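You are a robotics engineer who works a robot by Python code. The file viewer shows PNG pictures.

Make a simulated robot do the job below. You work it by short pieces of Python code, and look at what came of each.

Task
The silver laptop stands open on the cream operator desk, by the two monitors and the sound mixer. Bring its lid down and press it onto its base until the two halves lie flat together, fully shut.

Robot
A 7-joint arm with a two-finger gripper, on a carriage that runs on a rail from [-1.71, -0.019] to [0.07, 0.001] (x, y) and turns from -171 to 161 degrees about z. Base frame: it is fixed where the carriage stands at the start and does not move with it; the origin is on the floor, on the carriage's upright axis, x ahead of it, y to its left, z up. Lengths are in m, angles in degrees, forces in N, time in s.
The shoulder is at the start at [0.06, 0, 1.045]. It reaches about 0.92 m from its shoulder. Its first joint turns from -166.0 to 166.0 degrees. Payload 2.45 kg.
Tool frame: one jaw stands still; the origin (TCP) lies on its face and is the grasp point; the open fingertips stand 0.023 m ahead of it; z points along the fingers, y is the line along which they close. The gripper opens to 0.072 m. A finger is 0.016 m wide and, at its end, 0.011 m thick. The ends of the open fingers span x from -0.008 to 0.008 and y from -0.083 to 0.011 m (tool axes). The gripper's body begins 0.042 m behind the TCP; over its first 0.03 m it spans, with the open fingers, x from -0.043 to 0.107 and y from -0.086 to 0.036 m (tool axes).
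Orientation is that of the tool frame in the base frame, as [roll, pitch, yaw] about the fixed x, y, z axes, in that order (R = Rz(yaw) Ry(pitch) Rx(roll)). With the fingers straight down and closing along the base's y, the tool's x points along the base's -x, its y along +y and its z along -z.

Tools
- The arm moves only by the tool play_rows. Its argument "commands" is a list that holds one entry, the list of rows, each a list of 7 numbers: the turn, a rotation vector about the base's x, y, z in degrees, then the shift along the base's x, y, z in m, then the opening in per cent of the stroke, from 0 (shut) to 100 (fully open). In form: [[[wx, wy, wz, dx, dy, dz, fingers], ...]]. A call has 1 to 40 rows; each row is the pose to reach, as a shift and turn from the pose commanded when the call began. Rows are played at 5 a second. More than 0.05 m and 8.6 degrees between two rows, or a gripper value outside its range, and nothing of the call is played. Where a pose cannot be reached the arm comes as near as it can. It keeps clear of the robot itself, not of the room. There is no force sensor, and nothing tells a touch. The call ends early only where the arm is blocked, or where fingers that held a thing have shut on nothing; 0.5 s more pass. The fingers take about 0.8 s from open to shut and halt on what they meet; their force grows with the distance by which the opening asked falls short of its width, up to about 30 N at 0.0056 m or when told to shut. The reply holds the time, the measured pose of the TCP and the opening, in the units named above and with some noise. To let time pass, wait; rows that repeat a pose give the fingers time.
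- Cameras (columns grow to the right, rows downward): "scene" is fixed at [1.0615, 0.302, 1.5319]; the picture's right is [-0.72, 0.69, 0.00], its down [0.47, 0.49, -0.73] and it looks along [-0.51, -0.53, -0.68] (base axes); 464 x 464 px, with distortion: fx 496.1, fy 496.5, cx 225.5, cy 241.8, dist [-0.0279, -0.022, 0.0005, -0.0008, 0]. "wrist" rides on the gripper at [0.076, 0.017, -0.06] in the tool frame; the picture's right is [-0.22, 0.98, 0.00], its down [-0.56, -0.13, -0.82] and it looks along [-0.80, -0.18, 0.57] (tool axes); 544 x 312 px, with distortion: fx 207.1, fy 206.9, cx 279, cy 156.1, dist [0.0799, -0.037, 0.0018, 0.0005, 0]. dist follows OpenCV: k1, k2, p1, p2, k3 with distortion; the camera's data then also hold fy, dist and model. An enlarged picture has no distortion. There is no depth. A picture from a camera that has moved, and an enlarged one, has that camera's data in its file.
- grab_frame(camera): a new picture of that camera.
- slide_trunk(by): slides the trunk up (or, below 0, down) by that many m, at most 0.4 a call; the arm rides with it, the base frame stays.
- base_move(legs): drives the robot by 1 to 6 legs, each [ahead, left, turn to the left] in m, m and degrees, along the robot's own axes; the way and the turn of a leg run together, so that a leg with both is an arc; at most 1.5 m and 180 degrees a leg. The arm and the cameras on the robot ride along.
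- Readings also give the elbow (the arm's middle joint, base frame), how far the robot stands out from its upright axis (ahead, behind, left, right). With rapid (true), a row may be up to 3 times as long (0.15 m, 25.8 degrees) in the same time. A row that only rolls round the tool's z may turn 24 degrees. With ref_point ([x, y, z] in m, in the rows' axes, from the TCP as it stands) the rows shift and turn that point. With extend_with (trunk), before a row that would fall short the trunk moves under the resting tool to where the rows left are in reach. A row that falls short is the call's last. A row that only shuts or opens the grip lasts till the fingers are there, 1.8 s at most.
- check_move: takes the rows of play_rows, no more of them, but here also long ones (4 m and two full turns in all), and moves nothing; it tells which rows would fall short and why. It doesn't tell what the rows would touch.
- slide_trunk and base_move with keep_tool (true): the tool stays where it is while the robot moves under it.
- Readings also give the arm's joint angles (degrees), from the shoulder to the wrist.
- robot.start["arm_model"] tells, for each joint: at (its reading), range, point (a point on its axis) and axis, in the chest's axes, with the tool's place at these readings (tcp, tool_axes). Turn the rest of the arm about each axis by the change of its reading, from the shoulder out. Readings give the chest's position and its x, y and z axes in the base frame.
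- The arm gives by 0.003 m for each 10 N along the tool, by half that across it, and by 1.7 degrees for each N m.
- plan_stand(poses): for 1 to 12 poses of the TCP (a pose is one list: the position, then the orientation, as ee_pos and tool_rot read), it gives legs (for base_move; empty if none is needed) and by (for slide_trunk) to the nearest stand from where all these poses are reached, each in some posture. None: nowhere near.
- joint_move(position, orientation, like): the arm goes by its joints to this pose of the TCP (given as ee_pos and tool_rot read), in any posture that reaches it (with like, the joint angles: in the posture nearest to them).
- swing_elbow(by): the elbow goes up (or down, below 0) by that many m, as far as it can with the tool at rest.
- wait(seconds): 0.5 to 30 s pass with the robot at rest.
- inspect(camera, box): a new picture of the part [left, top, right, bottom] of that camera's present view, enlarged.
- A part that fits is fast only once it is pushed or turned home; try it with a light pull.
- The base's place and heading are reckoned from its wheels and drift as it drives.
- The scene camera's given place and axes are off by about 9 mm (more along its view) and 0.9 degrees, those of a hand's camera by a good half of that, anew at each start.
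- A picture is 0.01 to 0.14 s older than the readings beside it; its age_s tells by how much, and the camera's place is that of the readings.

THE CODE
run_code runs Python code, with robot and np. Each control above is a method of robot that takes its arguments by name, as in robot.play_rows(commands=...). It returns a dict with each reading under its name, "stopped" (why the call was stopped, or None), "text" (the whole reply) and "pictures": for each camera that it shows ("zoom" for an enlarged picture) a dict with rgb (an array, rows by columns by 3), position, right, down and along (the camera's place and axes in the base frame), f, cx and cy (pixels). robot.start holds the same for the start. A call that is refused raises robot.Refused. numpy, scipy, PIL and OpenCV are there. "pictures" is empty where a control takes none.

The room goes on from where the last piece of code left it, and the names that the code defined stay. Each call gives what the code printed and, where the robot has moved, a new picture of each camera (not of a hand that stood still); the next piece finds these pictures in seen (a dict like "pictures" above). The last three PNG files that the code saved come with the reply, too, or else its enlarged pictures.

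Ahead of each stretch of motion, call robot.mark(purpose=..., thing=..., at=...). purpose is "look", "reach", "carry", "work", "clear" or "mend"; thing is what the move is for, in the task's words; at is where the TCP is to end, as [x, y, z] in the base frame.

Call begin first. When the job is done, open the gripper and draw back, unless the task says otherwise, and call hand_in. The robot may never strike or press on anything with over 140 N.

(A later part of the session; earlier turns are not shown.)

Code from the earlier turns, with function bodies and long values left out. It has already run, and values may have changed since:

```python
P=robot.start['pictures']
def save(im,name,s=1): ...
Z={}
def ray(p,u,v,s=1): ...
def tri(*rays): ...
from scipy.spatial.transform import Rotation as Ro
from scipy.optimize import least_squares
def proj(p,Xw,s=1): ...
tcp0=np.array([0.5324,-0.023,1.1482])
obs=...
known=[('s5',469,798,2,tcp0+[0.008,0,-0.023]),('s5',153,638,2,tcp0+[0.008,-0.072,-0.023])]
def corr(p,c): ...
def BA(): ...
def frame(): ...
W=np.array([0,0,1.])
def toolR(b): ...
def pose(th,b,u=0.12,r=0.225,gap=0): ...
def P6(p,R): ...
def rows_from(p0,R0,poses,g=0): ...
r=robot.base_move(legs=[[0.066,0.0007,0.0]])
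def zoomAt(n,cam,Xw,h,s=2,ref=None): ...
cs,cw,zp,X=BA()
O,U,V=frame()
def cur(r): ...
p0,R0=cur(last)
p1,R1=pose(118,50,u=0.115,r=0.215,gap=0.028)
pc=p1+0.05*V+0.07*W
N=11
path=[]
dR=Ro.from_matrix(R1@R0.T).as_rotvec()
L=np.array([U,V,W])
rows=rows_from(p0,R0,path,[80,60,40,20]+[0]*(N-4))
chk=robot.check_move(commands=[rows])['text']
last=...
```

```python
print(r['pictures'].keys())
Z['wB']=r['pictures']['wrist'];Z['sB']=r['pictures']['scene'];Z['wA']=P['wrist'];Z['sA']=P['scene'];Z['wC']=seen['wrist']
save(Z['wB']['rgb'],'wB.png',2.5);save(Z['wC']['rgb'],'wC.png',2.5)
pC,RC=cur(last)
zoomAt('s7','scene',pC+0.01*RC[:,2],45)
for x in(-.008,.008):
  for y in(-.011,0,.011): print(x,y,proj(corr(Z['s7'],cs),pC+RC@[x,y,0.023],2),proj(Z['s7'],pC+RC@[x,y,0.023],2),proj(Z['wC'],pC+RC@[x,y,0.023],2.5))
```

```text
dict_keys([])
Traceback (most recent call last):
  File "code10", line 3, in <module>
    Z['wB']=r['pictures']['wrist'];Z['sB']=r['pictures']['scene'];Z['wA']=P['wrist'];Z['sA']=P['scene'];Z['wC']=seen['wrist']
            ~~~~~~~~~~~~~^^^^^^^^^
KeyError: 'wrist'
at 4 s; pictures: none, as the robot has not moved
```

```python
Z['wA']=P['wrist'];Z['sA']=P['scene'];Z['wC']=robot.grab_frame(camera='wrist')['pictures']['wrist']
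save(Z['wC']['rgb'],'wC.png',2.5)
pC,RC=cur(last)
zoomAt('s7','scene',pC+0.01*RC[:,2],45)
Z['w6']=robot.inspect(camera='wrist',box=[230,0,544,200])['pictures']['zoom'];save(Z['w6']['rgb'],'w6.png',2)
for x in(-.008,.008):
  for y in(-.011,0,.011): print(x,y,proj(corr(Z['s7'],cs),pC+RC@[x,y,0.023],2),proj(Z['s7'],pC+RC@[x,y,0.023],2),proj(Z['wC'],pC+RC@[x,y,0.023],2.5))
```

```text
-0.008 -0.011 [341.2763 477.1628] [404.4695 423.735 ] [662.7309 312.8468]
-0.008 0 [384.9356 526.764 ] [446.5998 472.7339] [709.4263 305.4164]
-0.008 0.011 [428.1247 575.8311] [488.298  521.2302] [757.793 297.624]
0.008 -0.011 [371.8434 392.7098] [435.1855 342.6136] [641.3397 259.7549]
0.008 0 [414.6871 442.0202] [476.553  391.3189] [693.505  250.4272]
0.008 0.011 [457.0764 490.8073] [517.5023 439.5319] [747.7249 240.5253]
at 4 s; pictures: wC.png, s7.png, w6.png
```

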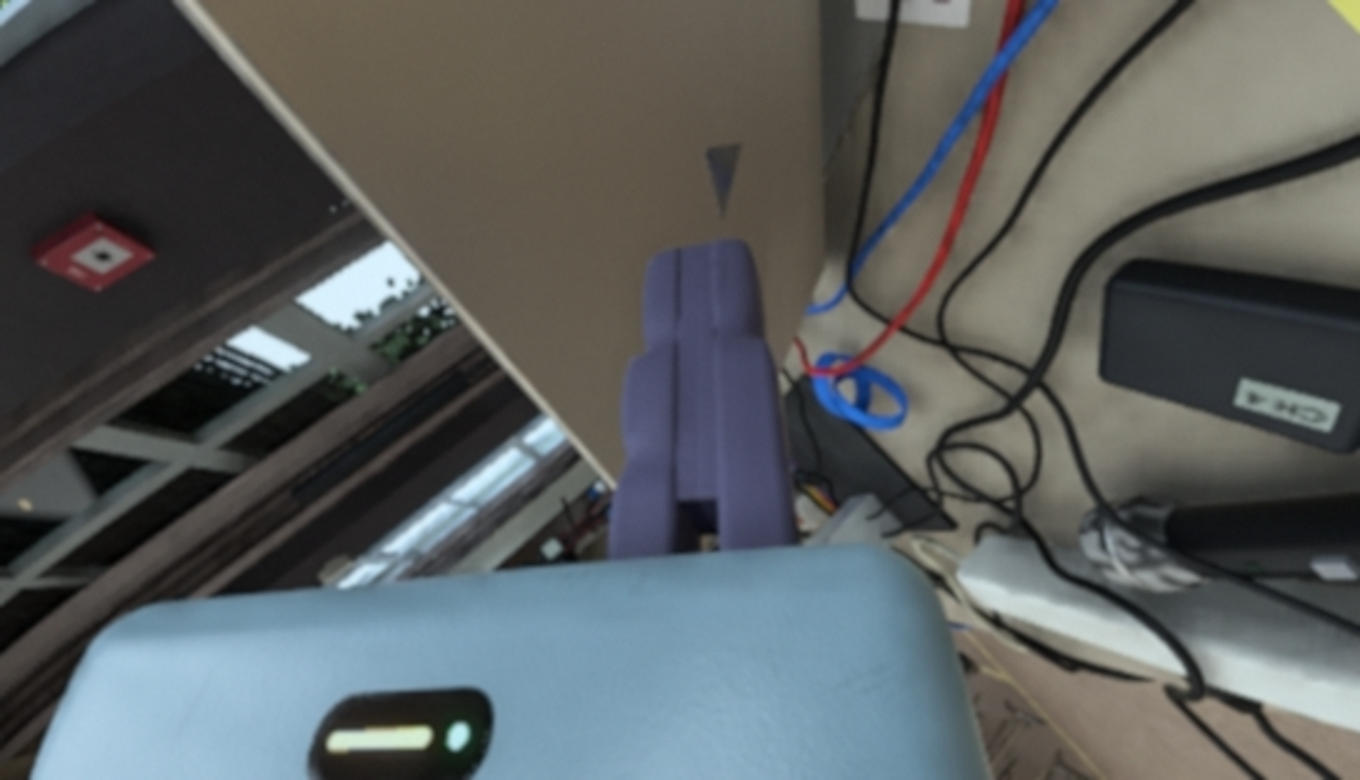

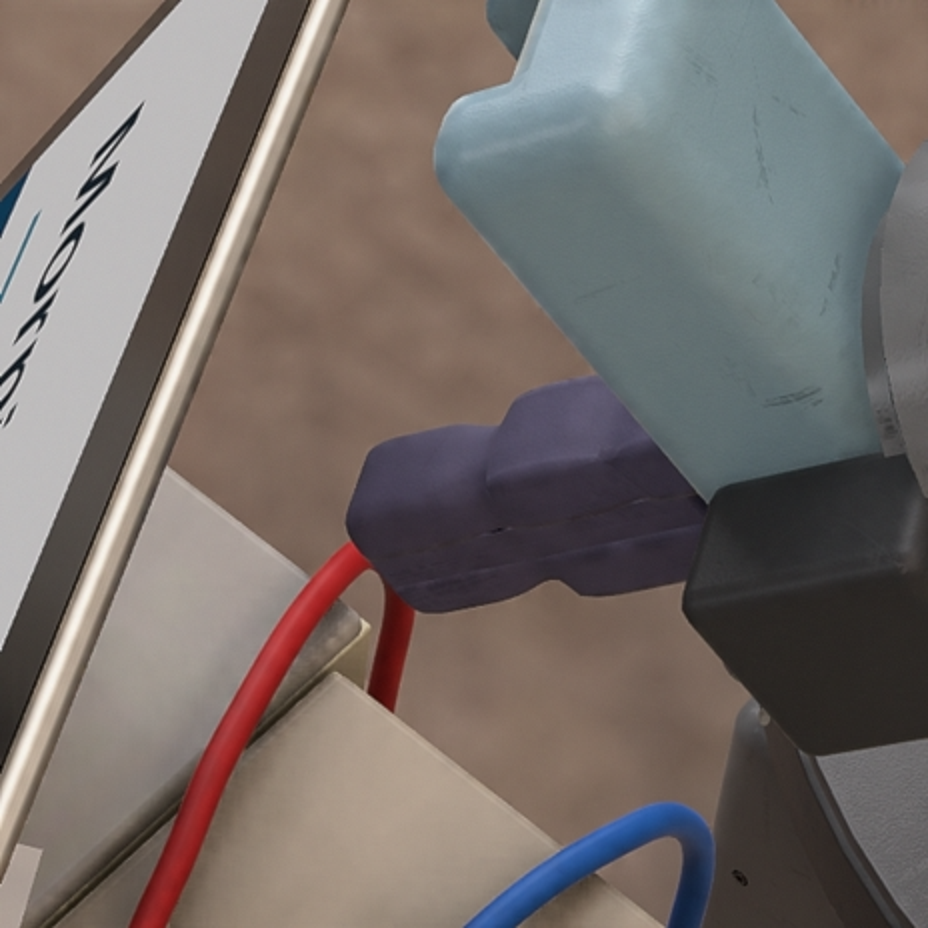

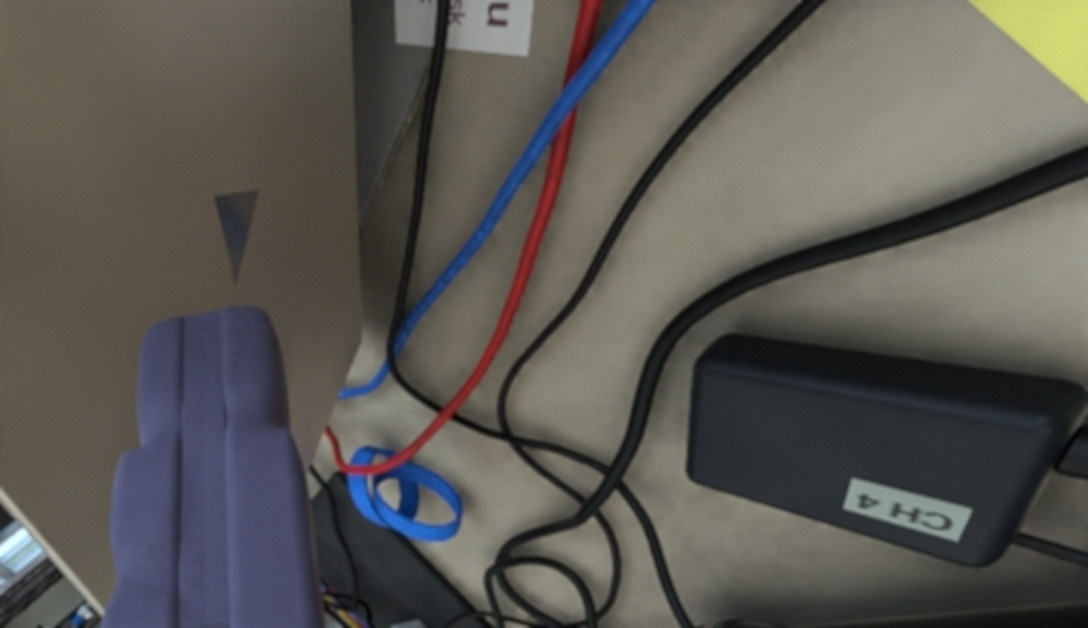

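```python
obs['card']=[('w6',529,56,2),('w1',501,149,1.5),('s2',371,530,1.5)]
obs['ch4']=[('w6',906,509,2),('w1',727,131,1.5)]
known.append(('s7',381,577,2,pC+RC@[-.008,0,.023]))
known.append(('wC',693,245,2.5,pC+RC@[.008,0,.023]))
pre={'w1','w2','w3','w4','wA'}
def BA():
    names=list(obs)
    X0=np.array([tri(*[ray(Z[n],a,b,s) for n,a,b,s in obs[k]])[0] for k in names])
    def res(x):
        # world = frame of the readings after the drive; 'od' shifts readings from before it
        cs,cw=x[:6],x[6:12];zp=x[12];od=x[13:16];XX=x[16:].reshape(-1,3);r=[]
        r+=list(cs/np.array([.006,.006,.010,.009,.009,.009]))+list(cw/np.array([.003,.003,.005,.005,.005,.005]))+list(od/np.array([.003,.002,.0007]))
        C={n:corr(Z[n],cs if n[0]=='s' else cw) for n in {o[0] for v in obs.values() for o in v}|{k[0] for k in known}}
        for n in C:
            if n in pre: C[n]['position']=C[n]['position']+od
        D=dict(zip(names,XX))
        for k,Xk in D.items():
            for n,a,b,s in obs[k]:
                o,d=ray(C[n],a,b,s); sig=np.hypot(1.2/(Z[n]['f']*s)*np.linalg.norm(Xk-o),0.0005 if k[0] in 'ktnc' else 0.001)
                r+=list(np.cross(Xk-o,d)/sig)
            if k[:2] in('tp','kF','kB'): r.append((Xk[2]-zp)/0.0003)
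        for n,a,b,s,Xk in known:
            o,d=ray(C[n],a,b,s); r+=list(np.cross(Xk+(od if n=='s5' else 0)-o,d)/0.0012)
        for a,b in[(180,0),(612,482)]:
            o,d=ray(C['wC'],a,b,2.5);nn=np.cross(d,D['TR']-D['TL']);r.append((D['TL']-o)@nn/np.linalg.norm(nn)/0.0015)
        return np.array(r)
    S=least_squares(res,np.r_[np.zeros(12),0.74,np.zeros(3),X0.ravel()])
    cov=np.linalg.inv(S.jac.T@S.jac)
    print('cost',S.cost,'cs',S.x[:6],'cw',S.x[6:12],'zp',S.x[12],'+-',cov[12,12]**.5,'od',S.x[13:16])
    return S.x[:6],S.x[6:12],S.x[12],dict(zip(names,S.x[16:].reshape(-1,3)))
cs,cw,zp,X=BA();O,U,V=frame();L=np.array([U,V,W])
print('tip',L@(pC+0.023*RC[:,2]-O))
```

```text
cost 15.36153785220892 cs [ 0.0045 -0.0041  0.0336  0.0047  0.0131  0.0048] cw [-0.0002  0.0007  0.0025 -0.0068  0.001  -0.0001] zp 0.7574628879283636 +- 0.0023128370516026855 od [ 0.0007 -0.0012  0.0002]
yaw 25.619050677029314
FL [ 0.7332 -0.359   0.7557] [ 0.0007 -0.2341 -0.0017]
FR [ 1.0221 -0.2209  0.7535] [ 0.3209 -0.2344 -0.004 ]
BL [ 0.6314 -0.1483  0.7546] [ 0.      0.     -0.0028]
kFL [ 0.707  -0.2574  0.7575] [ 0.0211 -0.1311 -0.    ]
kBL [ 0.6627 -0.1652  0.7574] [ 0.021  -0.0288 -0.    ]
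tp1 [ 0.8241 -0.3049  0.7575] [ 0.1061 -0.2246  0.    ]
tp2 [ 0.7912 -0.2364  0.7575] [ 0.106  -0.1486  0.    ]
tp3 [ 0.8894 -0.189   0.7575] [ 0.2151 -0.1483 -0.    ]
tp4 [ 0.9223 -0.257   0.7575] [ 0.2153 -0.2238 -0.    ]
TL [ 0.5834 -0.0491  0.9632] [-0.0004  0.1102  0.2057]
TR [0.8731 0.0902 0.9622] [0.3211 0.1105 0.2048]
n1 [0.6718 0.0648 0.7422] [ 0.1286  0.1747 -0.0153]
n2 [0.6748 0.1132 0.7426] [ 0.1522  0.217  -0.0149]
barrel [ 0.6571 -0.1296  0.7573] [ 0.0313  0.0057 -0.0002]
o1 [ 0.7426 -0.2625  0.7595] [ 0.0509 -0.1511  0.002 ]
o4 [ 0.7784 -0.2451  0.7596] [ 0.0907 -0.1509  0.0022]
card [ 0.7399 -0.0051  0.7418] [ 0.1597  0.0822 -0.0157]
ch4 [0.7523 0.1765 0.7636] [0.2494 0.2406 0.0062]
tip [0.1186 0.1382 0.1625]
at 4 s; pictures: none, as the robot has not moved
```

```python
lines=[('wC',180,0,2.5),('wC',612,482,2.5)]
def BA(sa=0.03,sf=0.01,show=False):
    names=list(obs)
    X0=np.array([tri(*[ray(Z[n],a,b,s) for n,a,b,s in obs[k]])[0] for k in names])
    def res(x,lab=None):
        cs,cw=x[:7],x[7:14];zp=x[14];od=x[15:18];XX=x[18:].reshape(-1,3);r=[]
        r+=list(cs/np.array([.006,.006,sa,.009,.009,.009,sf]))+list(cw/np.array([.003,.003,.006,.005,.005,.005,sf]))+list(od/np.array([.003,.002,.0007]))
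        C={n:corr(Z[n],cs if n[0]=='s' else cw) for n in {o[0] for v in obs.values() for o in v}|{k[0] for k in known}}
        for n in C:
            if n in pre: C[n]['position']=C[n]['position']+od
        D=dict(zip(names,XX))
        for k,Xk in D.items():
            for n,a,b,s in obs[k]:
                o,d=ray(C[n],a,b,s); sig=np.hypot(1.2/(Z[n]['f']*s)*np.linalg.norm(Xk-o),0.0005 if k[0] in 'ktnc' else 0.001)
                r+=list(np.cross(Xk-o,d)/sig)
                if lab is not None: lab.append((k,n,round(float(np.linalg.norm(np.cross(Xk-o,d)))*1000,1)))
            if k[:2] in('tp','kF','kB'): r.append((Xk[2]-zp)/0.0003)
        for n,a,b,s,Xk in known:
            o,d=ray(C[n],a,b,s); e=np.cross(Xk+(od if n=='s5' else 0)-o,d);r+=list(e/0.0012)
            if lab is not None: lab.append(('finger',n,round(float(np.linalg.norm(e))*1000,1)))
        for n,a,b,s in lines:
            o,d=ray(C[n],a,b,s);nn=np.cross(d,D['TR']-D['TL']);r.append((D['TL']-o)@nn/np.linalg.norm(nn)/0.0015)
        return np.array(r)
    S=least_squares(res,np.r_[np.zeros(14),0.74,np.zeros(3),X0.ravel()])
    cov=np.linalg.inv(S.jac.T@S.jac)
    print('cost',round(S.cost,1),'cs',S.x[:7],'cw',S.x[7:14],'zp',S.x[14].round(4),'+-',(cov[14,14]**.5).round(4),'od',S.x[15:18])
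    if show: lab=[];res(S.x,lab);print(lab)
    return S.x[:7],S.x[7:14],S.x[14],dict(zip(names,S.x[18:].reshape(-1,3)))
def corr(p,c):
    B=np.array([p['right'],p['down'],p['along']]).T
    B2=B@Ro.from_rotvec(c[3:6]).as_matrix()
    q=dict(p);q['position']=p['position']+B@c[:3];q['right'],q['down'],q['along']=B2.T
    if len(c)>6:
        q['f']=p['f']*(1+c[6])
        if 'fy' in p:q['fy']=p['fy']*(1+c[6])
    return q
BA(0.05,0.0001);BA(0.012,0.02);cs,cw,zp,X=BA(0.03,0.005,True);O,U,V=frame();L=np.array([U,V,W])
print('tip',L@(pC+0.023*RC[:,2]-O))
```

```text
cost 9.1 cs [ 0.0044 -0.004   0.0385  0.0046  0.0137  0.0042 -0.    ] cw [-0.0005  0.0004  0.0034 -0.006   0.0015  0.0004  0.    ] zp 0.7588 +- 0.0023 od [ 0.0014 -0.0014 -0.0001]
cost 10.3 cs [ 0.004  -0.0052  0.0207  0.0026  0.0138  0.0032  0.0249] cw [-0.0003  0.0005  0.0009 -0.004   0.0014 -0.0001  0.0114] zp 0.76 +- 0.0025 od [ 0.0014 -0.0012  0.0002]
cost 9.0 cs [ 0.0045 -0.0042  0.0386  0.0043  0.0137  0.0039  0.0003] cw [-0.0004  0.0005  0.0022 -0.0051  0.0012  0.0002  0.0044] zp 0.7588 +- 0.0024 od [ 0.0013 -0.0013 -0.    ]
[('FL', 's1', 0.4), ('FL', 'w1', 0.8), ('FL', 'w5', 0.1), ('FR', 's1', 0.6), ('FR', 'w1', 1.3), ('BL', 's6', 0.1), ('BL', 'w4', 0.1), ('kFL', 's3', 0.1), ('kFL', 'w2', 0.0), ('kFL', 'w5', 0.2), ('kBL', 's6', 0.2), ('kBL', 'w4', 0.2), ('tp1', 's1', 0.2), ('tp1', 'w1', 1.2), ('tp1', 'w5', 0.2), ('tp2', 's3', 0.2), ('tp2', 'w2', 0.2), ('tp2', 'w5', 0.2), ('tp3', 's1', 0.1), ('tp3', 'w1', 0.9), ('tp3', 'w5', 0.1), ('tp4', 's1', 0.5), ('tp4', 'w1', 2.2), ('tp4', 'w5', 0.2), ('TL', 's6', 0.7), ('TL', 'w4', 0.7), ('TR', 's2', 0.1), ('TR', 'w1', 0.2), ('n1', 's2', 0.0), ('n1', 'w1', 0.1), ('n2', 's2', 0.1), ('n2', 'w1', 0.2), ('barrel', 's6', 0.2), ('barrel', 'w4', 0.2), ('o1', 's3', 0.1),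 ('o1', 'w2', 0.2), ('o1', 'w5', 0.3), ('o4', 's3', 0.1), ('o4', 'w2', 0.2), ('o4', 'w5', 0.3), ('card', 'w6', 0.3), ('card', 'w1', 0.9), ('card', 's2', 0.1), ('ch4', 'w6', 0.4), ('ch4', 'w1', 1.2), ('finger', 's5', 1.0), ('finger', 's5', 0.6), ('finger', 's7', 0.6), ('finger', 'wC', 0.8)]
yaw 25.60382868726619
FL [ 0.7324 -0.3566  0.7571] [ 0.0009 -0.2324 -0.0018]
FR [ 1.0192 -0.2196  0.7544] [ 0.3188 -0.2327 -0.0044]
BL [ 0.6311 -0.1475  0.7561] [ 0.      0.     -0.0028]
kFL [ 0.7063 -0.2557  0.7588] [ 0.021  -0.1301 -0.    ]
kBL [ 0.6623 -0.1642  0.7588] [ 0.0209 -0.0286 -0.    ]
tp1 [ 0.8227 -0.3028  0.7589] [ 0.1056 -0.2229  0.    ]
tp2 [ 0.7899 -0.2349  0.7589] [ 0.1054 -0.1474  0.    ]
tp3 [ 0.8875 -0.1878  0.7588] [ 0.2137 -0.1471 -0.    ]
tp4 [ 0.9201 -0.2551  0.7588] [ 0.214 -0.222 -0.   ]
TL [ 0.5835 -0.0492  0.9631] [-0.0005  0.1092  0.2043]
TR [0.8713 0.0891 0.962 ] [0.3188 0.1096 0.2032]
n1 [0.6712 0.0642 0.7438] [ 0.1276  0.1736 -0.015 ]
n2 [0.6742 0.1122 0.7443] [ 0.1511  0.2156 -0.0146]
barrel [ 0.6567 -0.1289  0.7588] [ 0.0311  0.0057 -0.0001]
o1 [ 0.7417 -0.2608  0.7608] [ 0.0507 -0.15    0.002 ]
o4 [ 0.7772 -0.2435  0.761 ] [ 0.0902 -0.1498  0.0022]
card [ 0.7388 -0.0052  0.7432] [ 0.1586  0.0818 -0.0156]
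ch4 [0.7514 0.1751 0.7648] [0.2478 0.2389 0.006 ]
tip [0.1184 0.1374 0.1612]
at 4 s; pictures: none, as the robot has not moved
```

```python
p0,R0=cur(last)
N=27;path=[]
vel=np.minimum(1,np.minimum((np.arange(N)+1)/6,(N-np.arange(N))/4));ss=np.cumsum(vel)/vel.sum()
for s in ss:
    th=126+(6-126)*s
    path.append(pose(th,50+(33-50)*s,u=0.118-0.003*s,r=np.interp(th,[118,126],[0.204,0.21])))
print(np.array([L@(p+0.023*R[:,2]-O) for p,R in path])[[0,1,2,3,4,5,10,15,20,-2,-1]])
rows=rows_from(p0,R0,path,0)
chk=robot.check_move(commands=[rows+rows_from(p0,R0,[pose(-4,33,u=0.115,r=0.204)])])['text'];print(chk)
if 'every row is in reach' in chk:
    robot.mark(purpose='work',thing='laptop lid',at=[float(a) for a in path[-1][0]])
    last=robot.play_rows(commands=[rows]);cmd=path[-1];print(last['text'],cmd[0])
    Z['s8']=robot.inspect(camera='scene',box=[0,230,240,464])['pictures']['zoom'];save(Z['s8']['rgb'],'s8.png',2)
    Z['wD']=robot.grab_frame(camera='wrist')['pictures']['wrist'];save(Z['wD']['rgb'],'wD.png',2.5)
```

```text
[[ 0.118   0.1335  0.1619]
 [ 0.1179  0.1277  0.1646]
 [ 0.1179  0.1189  0.1684]
 [ 0.1178  0.1074  0.1732]
 [ 0.1177  0.0937  0.1806]
 [ 0.1175  0.0766  0.1879]
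 [ 0.1169 -0.0147  0.2004]
 [ 0.1162 -0.1023  0.1715]
 [ 0.1156 -0.1682  0.107 ]
 [ 0.115  -0.1969  0.0338]
 [ 0.115  -0.1977  0.0293]]
every row is in reach
time_s: 9.7
ee_pos: [0.8141, -0.2651, 0.8069]
tool_rot: [-146.7, 0.0, -154.7]
grip_width: 0.0001
joint angles: [14.7, 71.6, -1.0, 58.2, -54.9, 41.4, -17.7]
elbow: [0.5084, -0.1031, 1.137]
joints allow a turn about the tool's z of: [250.0, -160.0]
trunk travel left (down, up): [-0.528, 0.062]
robot x, y, heading: [0.0665, 0.0029, 0.2]
stands out: [0.788, 1.985, 0.226, 0.313]
chest position: [0.0633, 0.0008, 1.0445]
chest axes: [[1.0, -0.001, 0.0001], [0.001, 1.0, 0.0], [-0.0001, 0.0, 1.0]] [ 0.8149 -0.2648  0.8074]
at 10 s; pictures: scene, wrist, s8.png, wD.png
```

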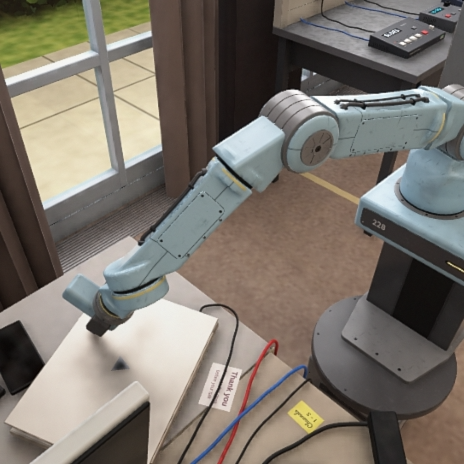

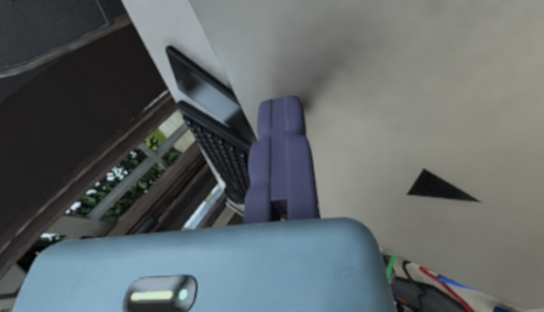

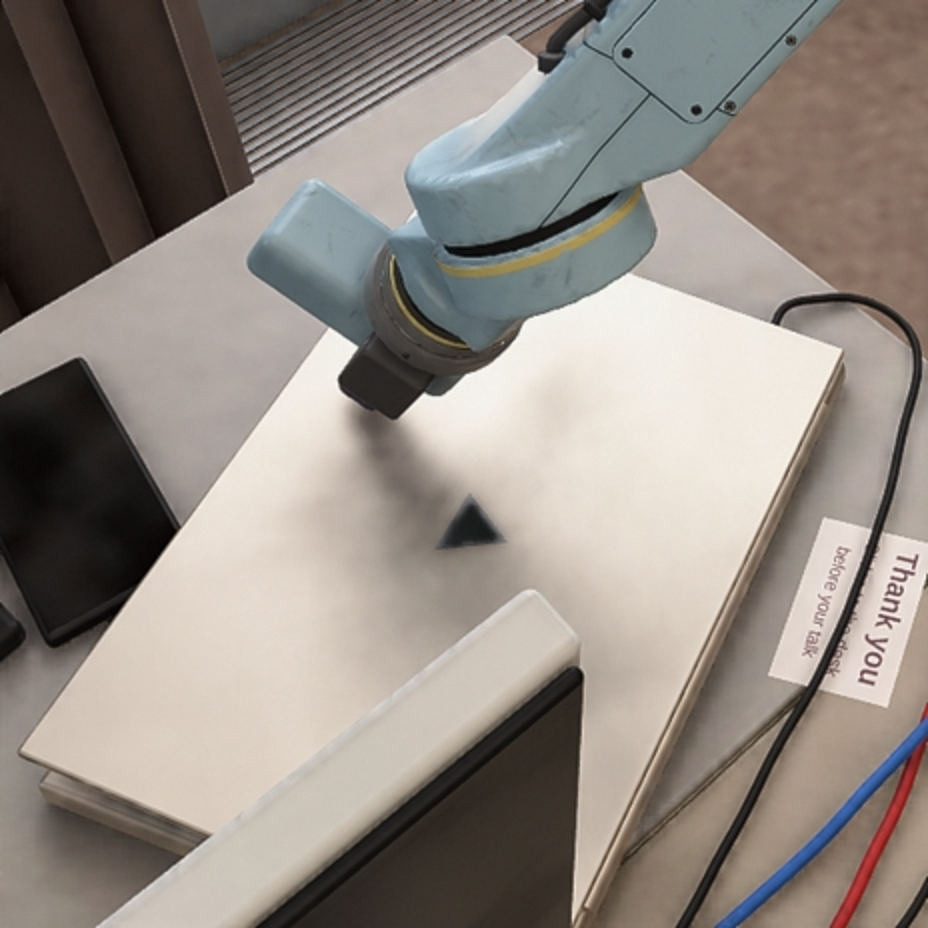

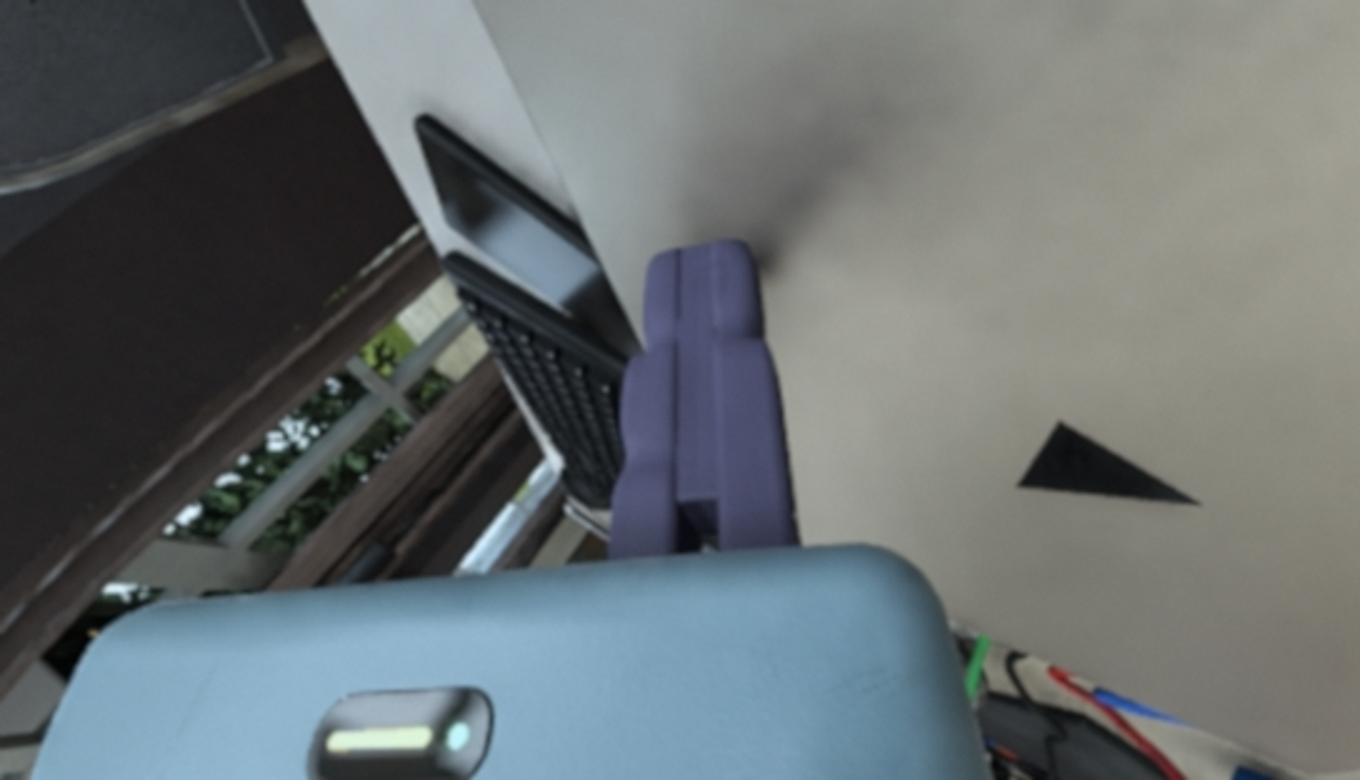

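```python
def insp(n,cam,box,s=2):
    Z[n]=robot.inspect(camera=cam,box=box)['pictures']['zoom'];save(Z[n]['rgb'],n+'.png',s);return Z[n]
insp('g1','scene',[0,404,60,464]);insp('h1','scene',[186,305,236,355])
for dz in(-.015,0,.005,.01,.015,.02,.025): print(dz,proj(corr(Z['g1'],cs),O+0.3188*U-0.2327*V+dz*W,2),proj(corr(Z['h1'],cs),O+dz*W,2))
for a,b in[((470,495),(1060,420)),((437,549),(1017,487)),((508,543),(1202,504))]:
    x,e=tri(ray(corr(Z['s8'],cs),*a,2),ray(corr(Z['wD'],cw),*b,2.5));print(L@(x-O),e)
p,R=cur(last);print('tip',L@(p+0.023*R[:,2]-O))
```

```text
-0.015 [189.1813 466.5193] [579.1332 388.6222]
0 [148.0081 399.4701] [578.4142 297.9099]
0.005 [134.0441 376.73  ] [578.171  267.2361]
0.01 [119.9575 353.7905] [577.9261 236.3402]
0.015 [105.7469 330.6489] [577.6795 205.2197]
0.02 [ 91.4105 307.3026] [577.431  173.8722]
0.025 [ 76.9467 283.7487] [577.1807 142.2952]
[ 0.1425 -0.1264  0.0153] [0.0005, 0.0005]
[ 0.1731 -0.1262  0.0159] [0.0003, 0.0003]
[ 0.1577 -0.0991  0.0129] [0.0006, 0.0006]
tip [ 0.1141 -0.1978  0.0288]
at 10 s; pictures: g1.png, h1.png
```

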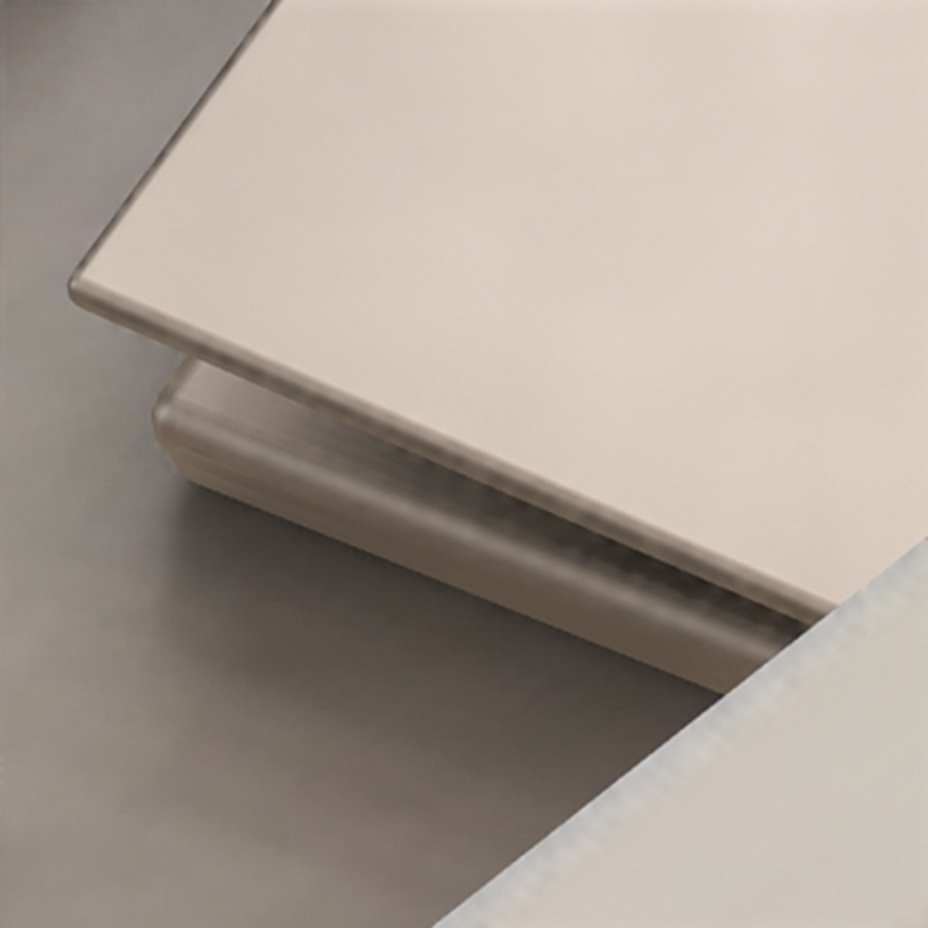

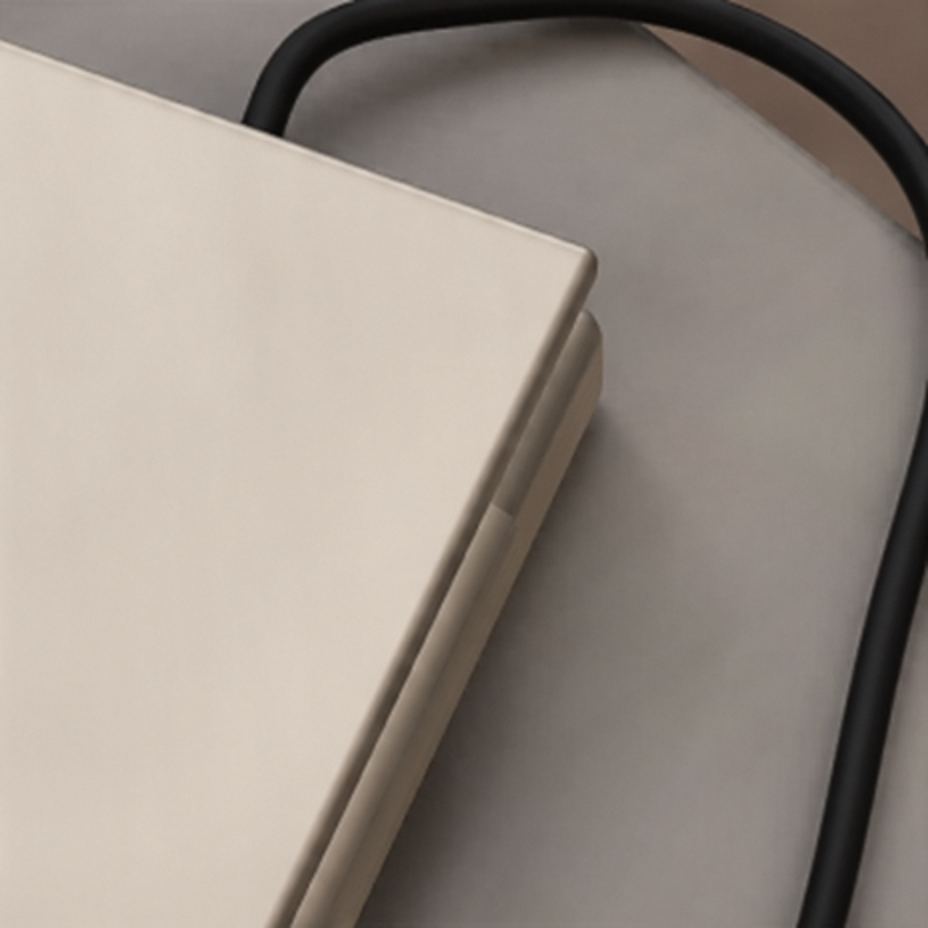

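```python
dz=[0.004,0.009,0.0135,0.017,0.019,0.0205]
rows=[[0,0,0]+[float(a) for a in (-d*W-0.0015*min(1,d/0.0165)*V)]+[0] for d in dz]
tgt=cmd[0]+np.array(rows[-1][3:6])
robot.mark(purpose='work',thing='laptop lid',at=[float(a) for a in tgt])
last=robot.play_rows(commands=[rows]);cmd=(tgt,cmd[1]);print(last['text'],tgt)
insp('g2','scene',[0,404,60,464]);insp('h2','scene',[186,305,236,355]);
```

```text
time_s: 11.0
ee_pos: [0.8159, -0.265, 0.7877]
tool_rot: [-147.1, -0.2, -154.6]
grip_width: 0.0001
joint angles: [14.9, 74.0, -0.8, 55.9, -54.6, 41.5, -18.1]
elbow: [0.5148, -0.1005, 1.1175]
joints allow a turn about the tool's z of: [250.0, -160.0]
trunk travel left (down, up): [-0.528, 0.062]
robot x, y, heading: [0.0666, 0.0029, 0.2]
stands out: [0.791, 1.985, 0.227, 0.314]
chest position: [0.0632, 0.001, 1.0446]
chest axes: [[1.0, -0.0009, 0.0002], [0.0009, 1.0, -0.0002], [-0.0002, 0.0002, 1.0]] [ 0.8155 -0.2661  0.7869]
at 11 s; pictures: scene, wrist, g2.png, h2.png
```

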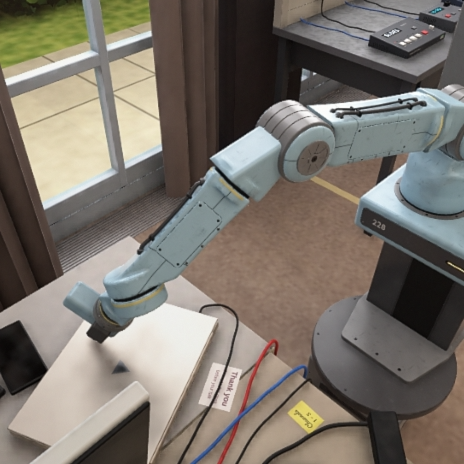

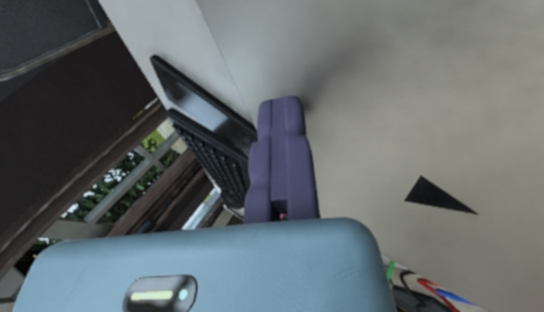

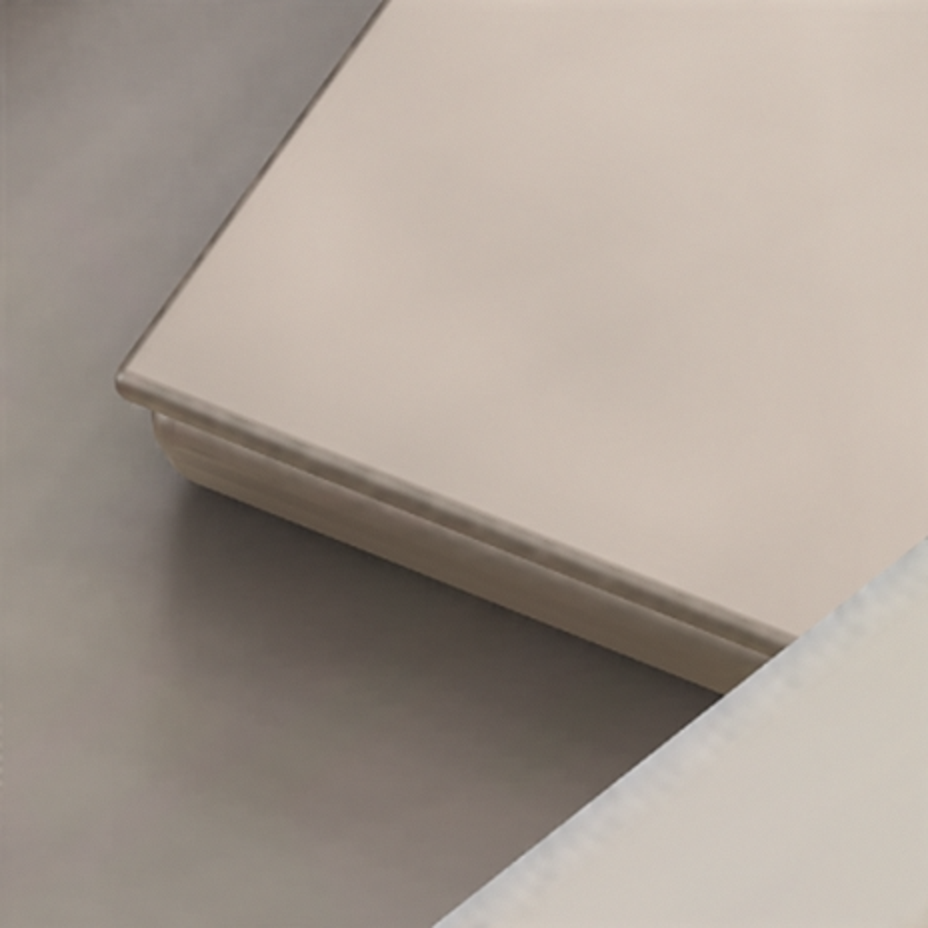

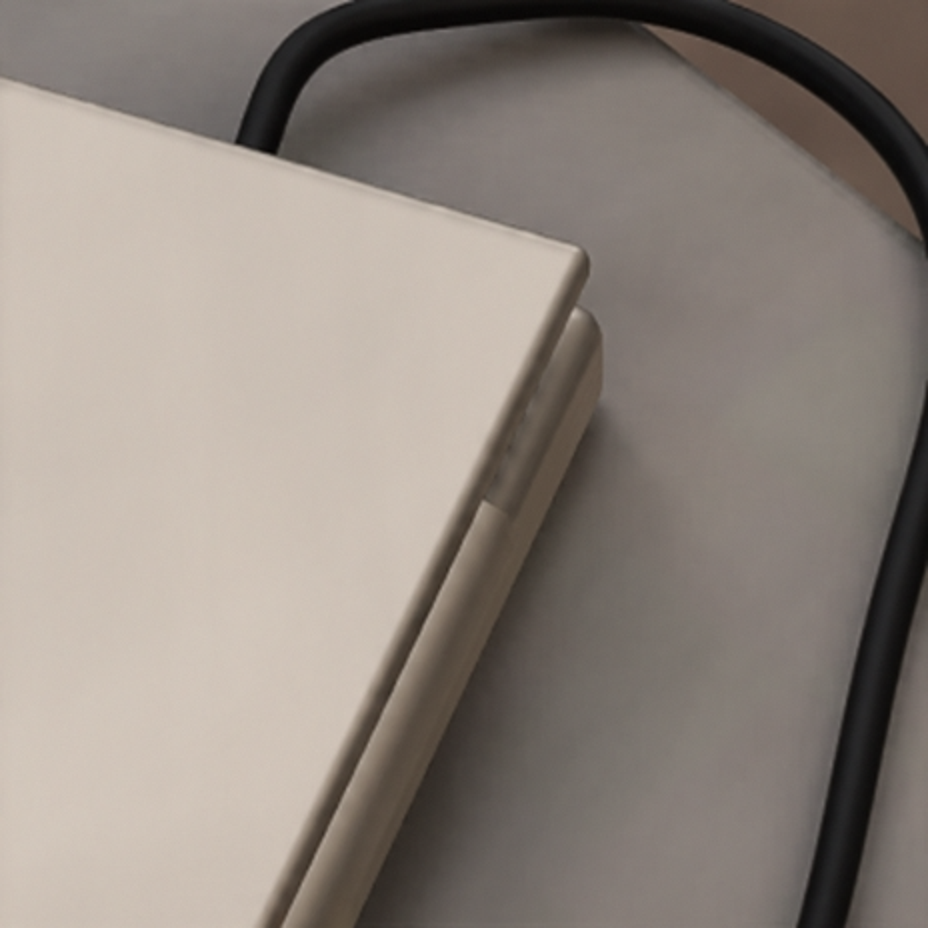

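```python
rows=[[0,0,0,0,0,-0.0017,0],[0,0,0,0,0,-0.003,0]]
tgt=cmd[0]+np.array(rows[-1][3:6])
robot.mark(purpose='work',thing='laptop lid',at=[float(a) for a in tgt])
last=robot.play_rows(commands=[rows]);cmd=(tgt,cmd[1]);print(last['text'],tgt)
insp('g3','scene',[0,404,60,464]);
```

```text
time_s: 11.6
ee_pos: [0.8168, -0.2659, 0.7876]
tool_rot: [-146.8, -0.2, -154.6]
grip_width: 0.0001
joint angles: [15.4, 74.1, 0.7, 55.8, -57.0, 42.0, -17.1]
elbow: [0.5115, -0.1034, 1.1172]
joints allow a turn about the tool's z of: [250.0, -160.0]
trunk travel left (down, up): [-0.528, 0.062]
robot x, y, heading: [0.0665, 0.0029, 0.2]
stands out: [0.791, 1.985, 0.226, 0.314]
chest position: [0.0628, 0.0009, 1.0443]
chest axes: [[1.0, -0.0011, 0.0006], [0.0011, 1.0, -0.0001], [-0.0006, 0.0001, 1.0]] [ 0.8155 -0.2661  0.7839]
at 12 s; pictures: scene, wrist, g3.png
```

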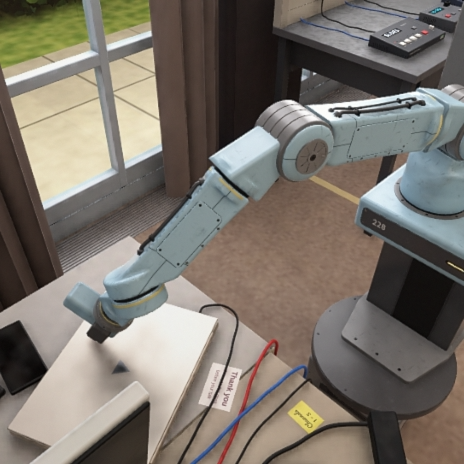

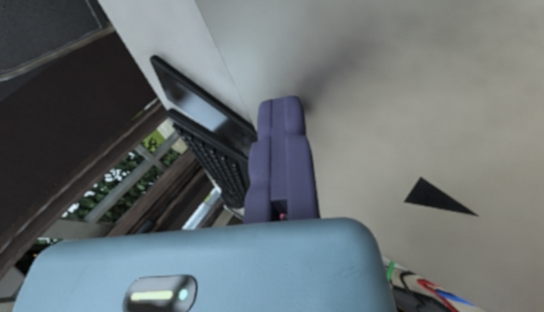

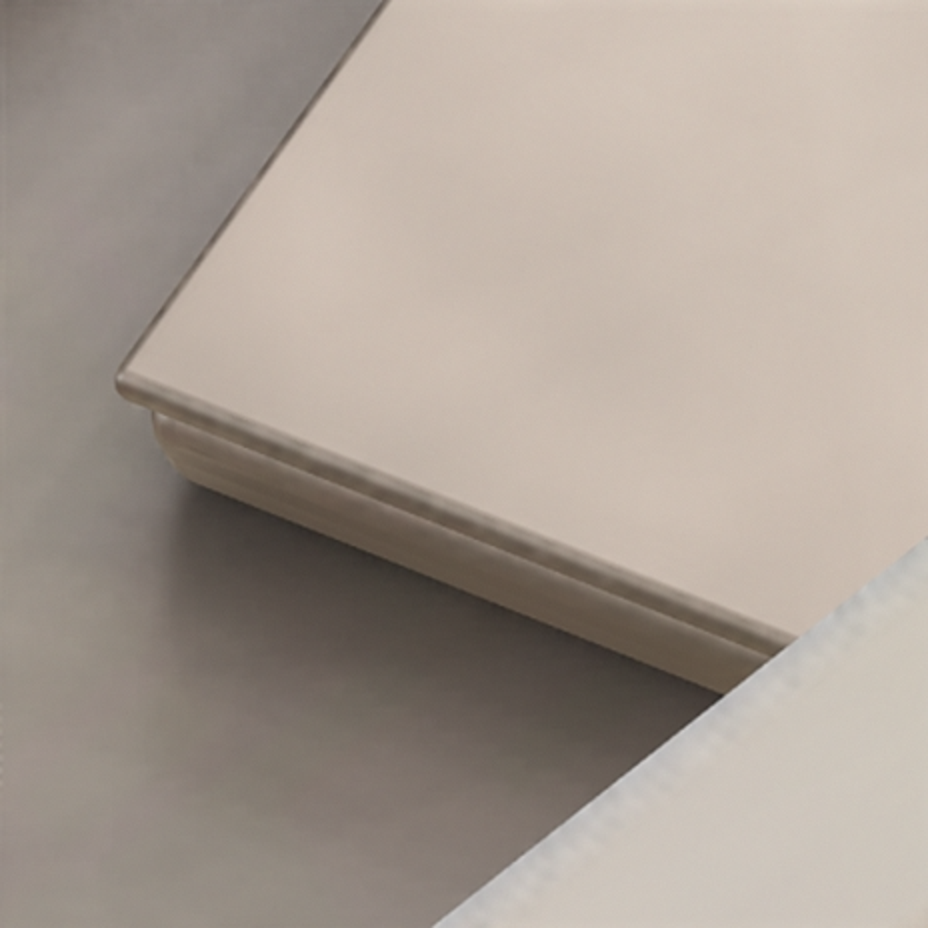

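```python
p0,R0=cmd
p1=p0-0.17*U+0.07*V+0.11*W;pc=p0+0.09*W+0.01*V
N=10;path=[]
for i in range(1,N+1):
    t=i/N;s=0.3*t+0.7*t*t*(3-2*t)
    path.append(((1-s)**2*p0+2*s*(1-s)*pc+s*s*p1,toolR(33-18*s*s)))
rows=rows_from(p0,R0,path,[0,0,20,40,60,80,100,100,100,100])
chk=robot.check_move(commands=[rows])['text'];print(chk)
if 'every row is in reach' in chk:
    robot.mark(purpose='clear',thing='laptop lid',at=[float(a) for a in p1])
    last=robot.play_rows(commands=[rows]);cmd=path[-1];print(last['text'])
    insp('g4','scene',[0,404,60,464]);insp('s9','scene',[0,230,240,464]);insp('w9','wrist',[90,0,450,200])
```

```text
every row is in reach
time_s: 14.0
ee_pos: [0.6333, -0.2749, 0.8938]
tool_rot: [-164.9, 0.0, -154.3]
grip_width: 0.0722
joint angles: [33.6, 45.8, 12.2, 97.8, -46.7, 35.0, -28.9]
elbow: [0.3898, -0.17, 1.3014]
joints allow a turn about the tool's z of: [300.0, -150.0]
trunk travel left (down, up): [-0.528, 0.062]
robot x, y, heading: [0.0665, 0.0029, 0.2]
stands out: [0.617, 1.985, 0.226, 0.356]
chest position: [0.0633, 0.0008, 1.0442]
chest axes: [[1.0, -0.001, 0.0001], [0.001, 1.0, 0.0], [-0.0001, 0.0, 1.0]]
at 14 s; pictures: scene, wrist, g4.png, s9.png, w9.png
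```

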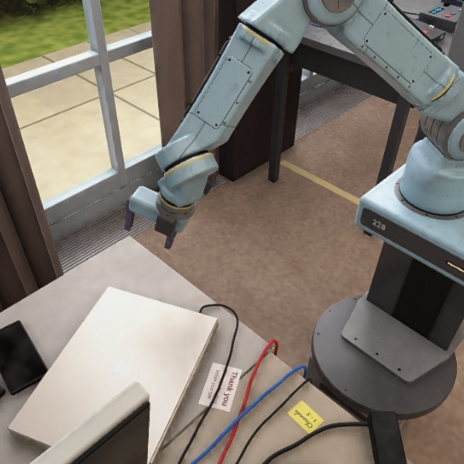

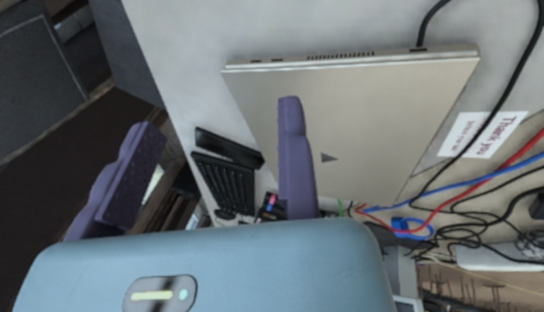

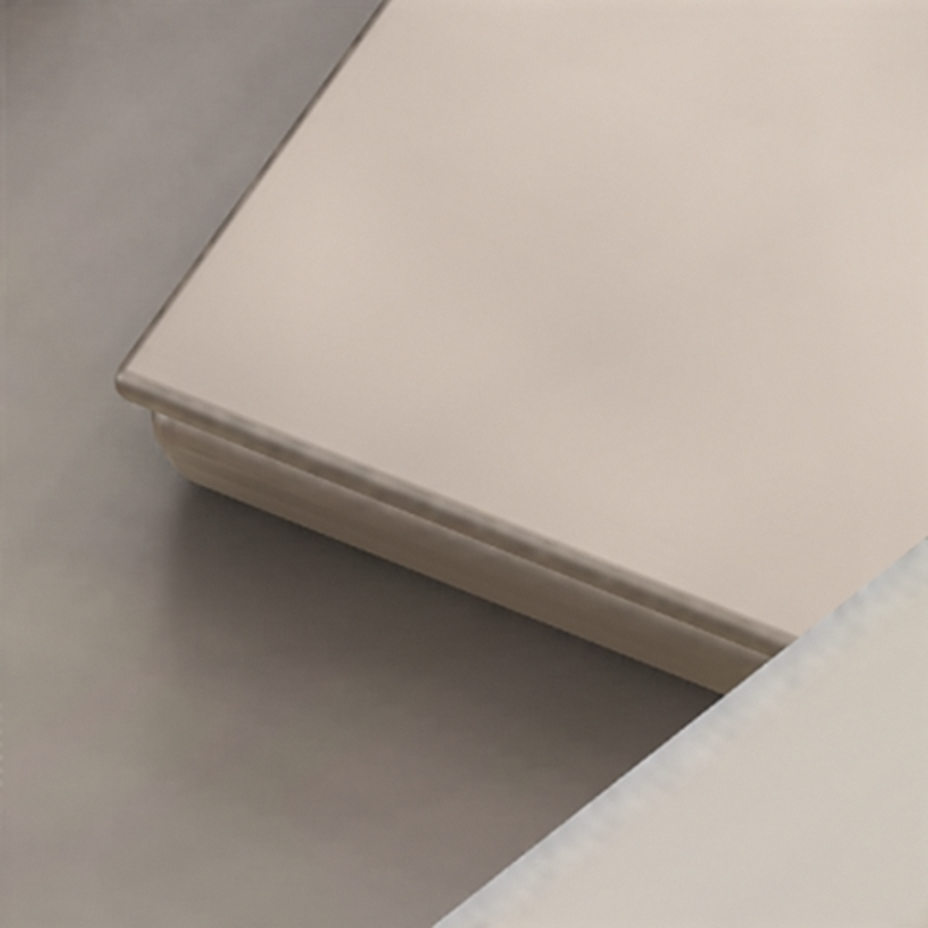

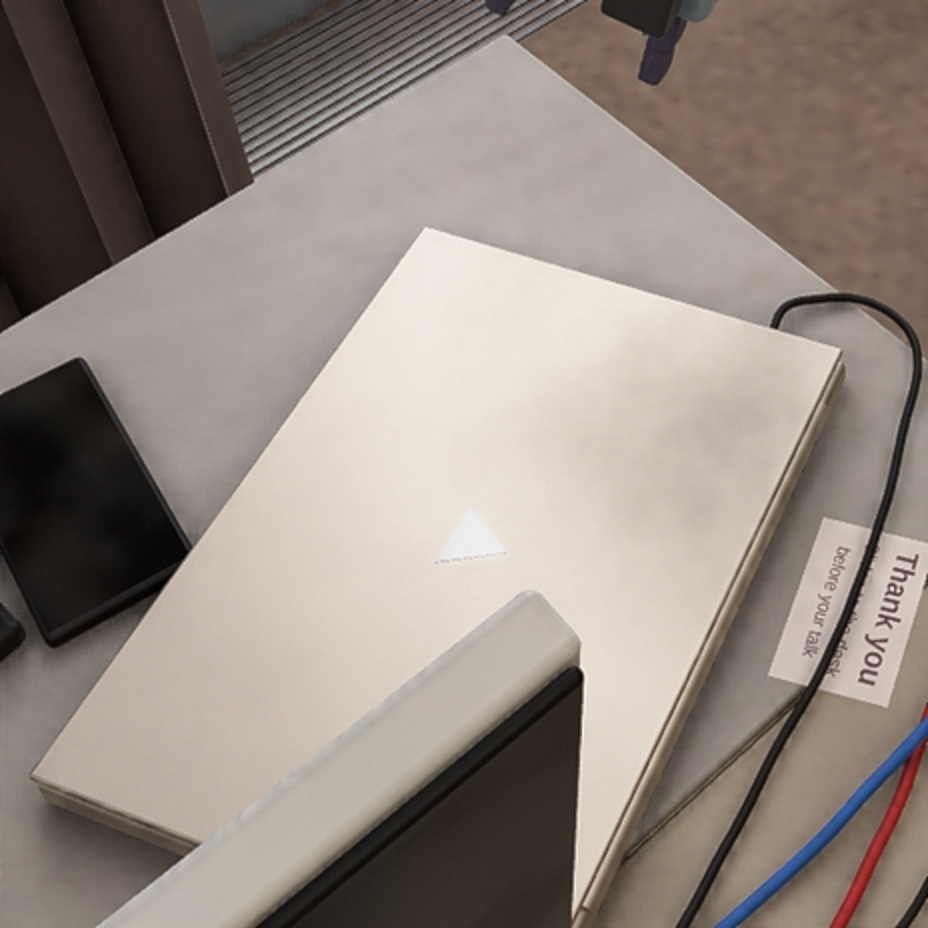

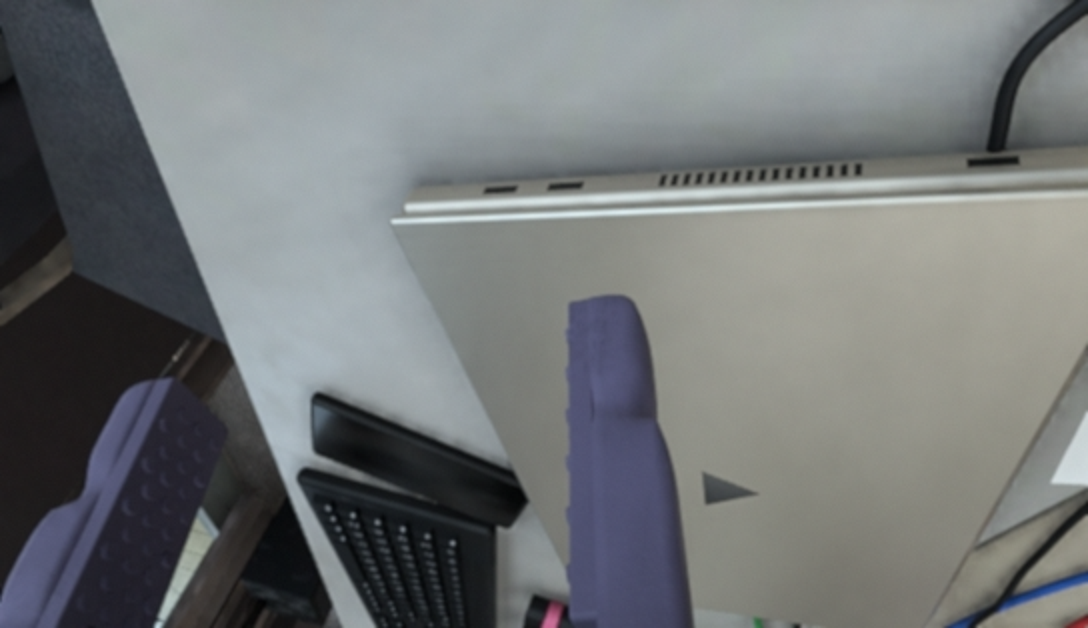

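Request:
hand_in()

```text
Handed in.
```

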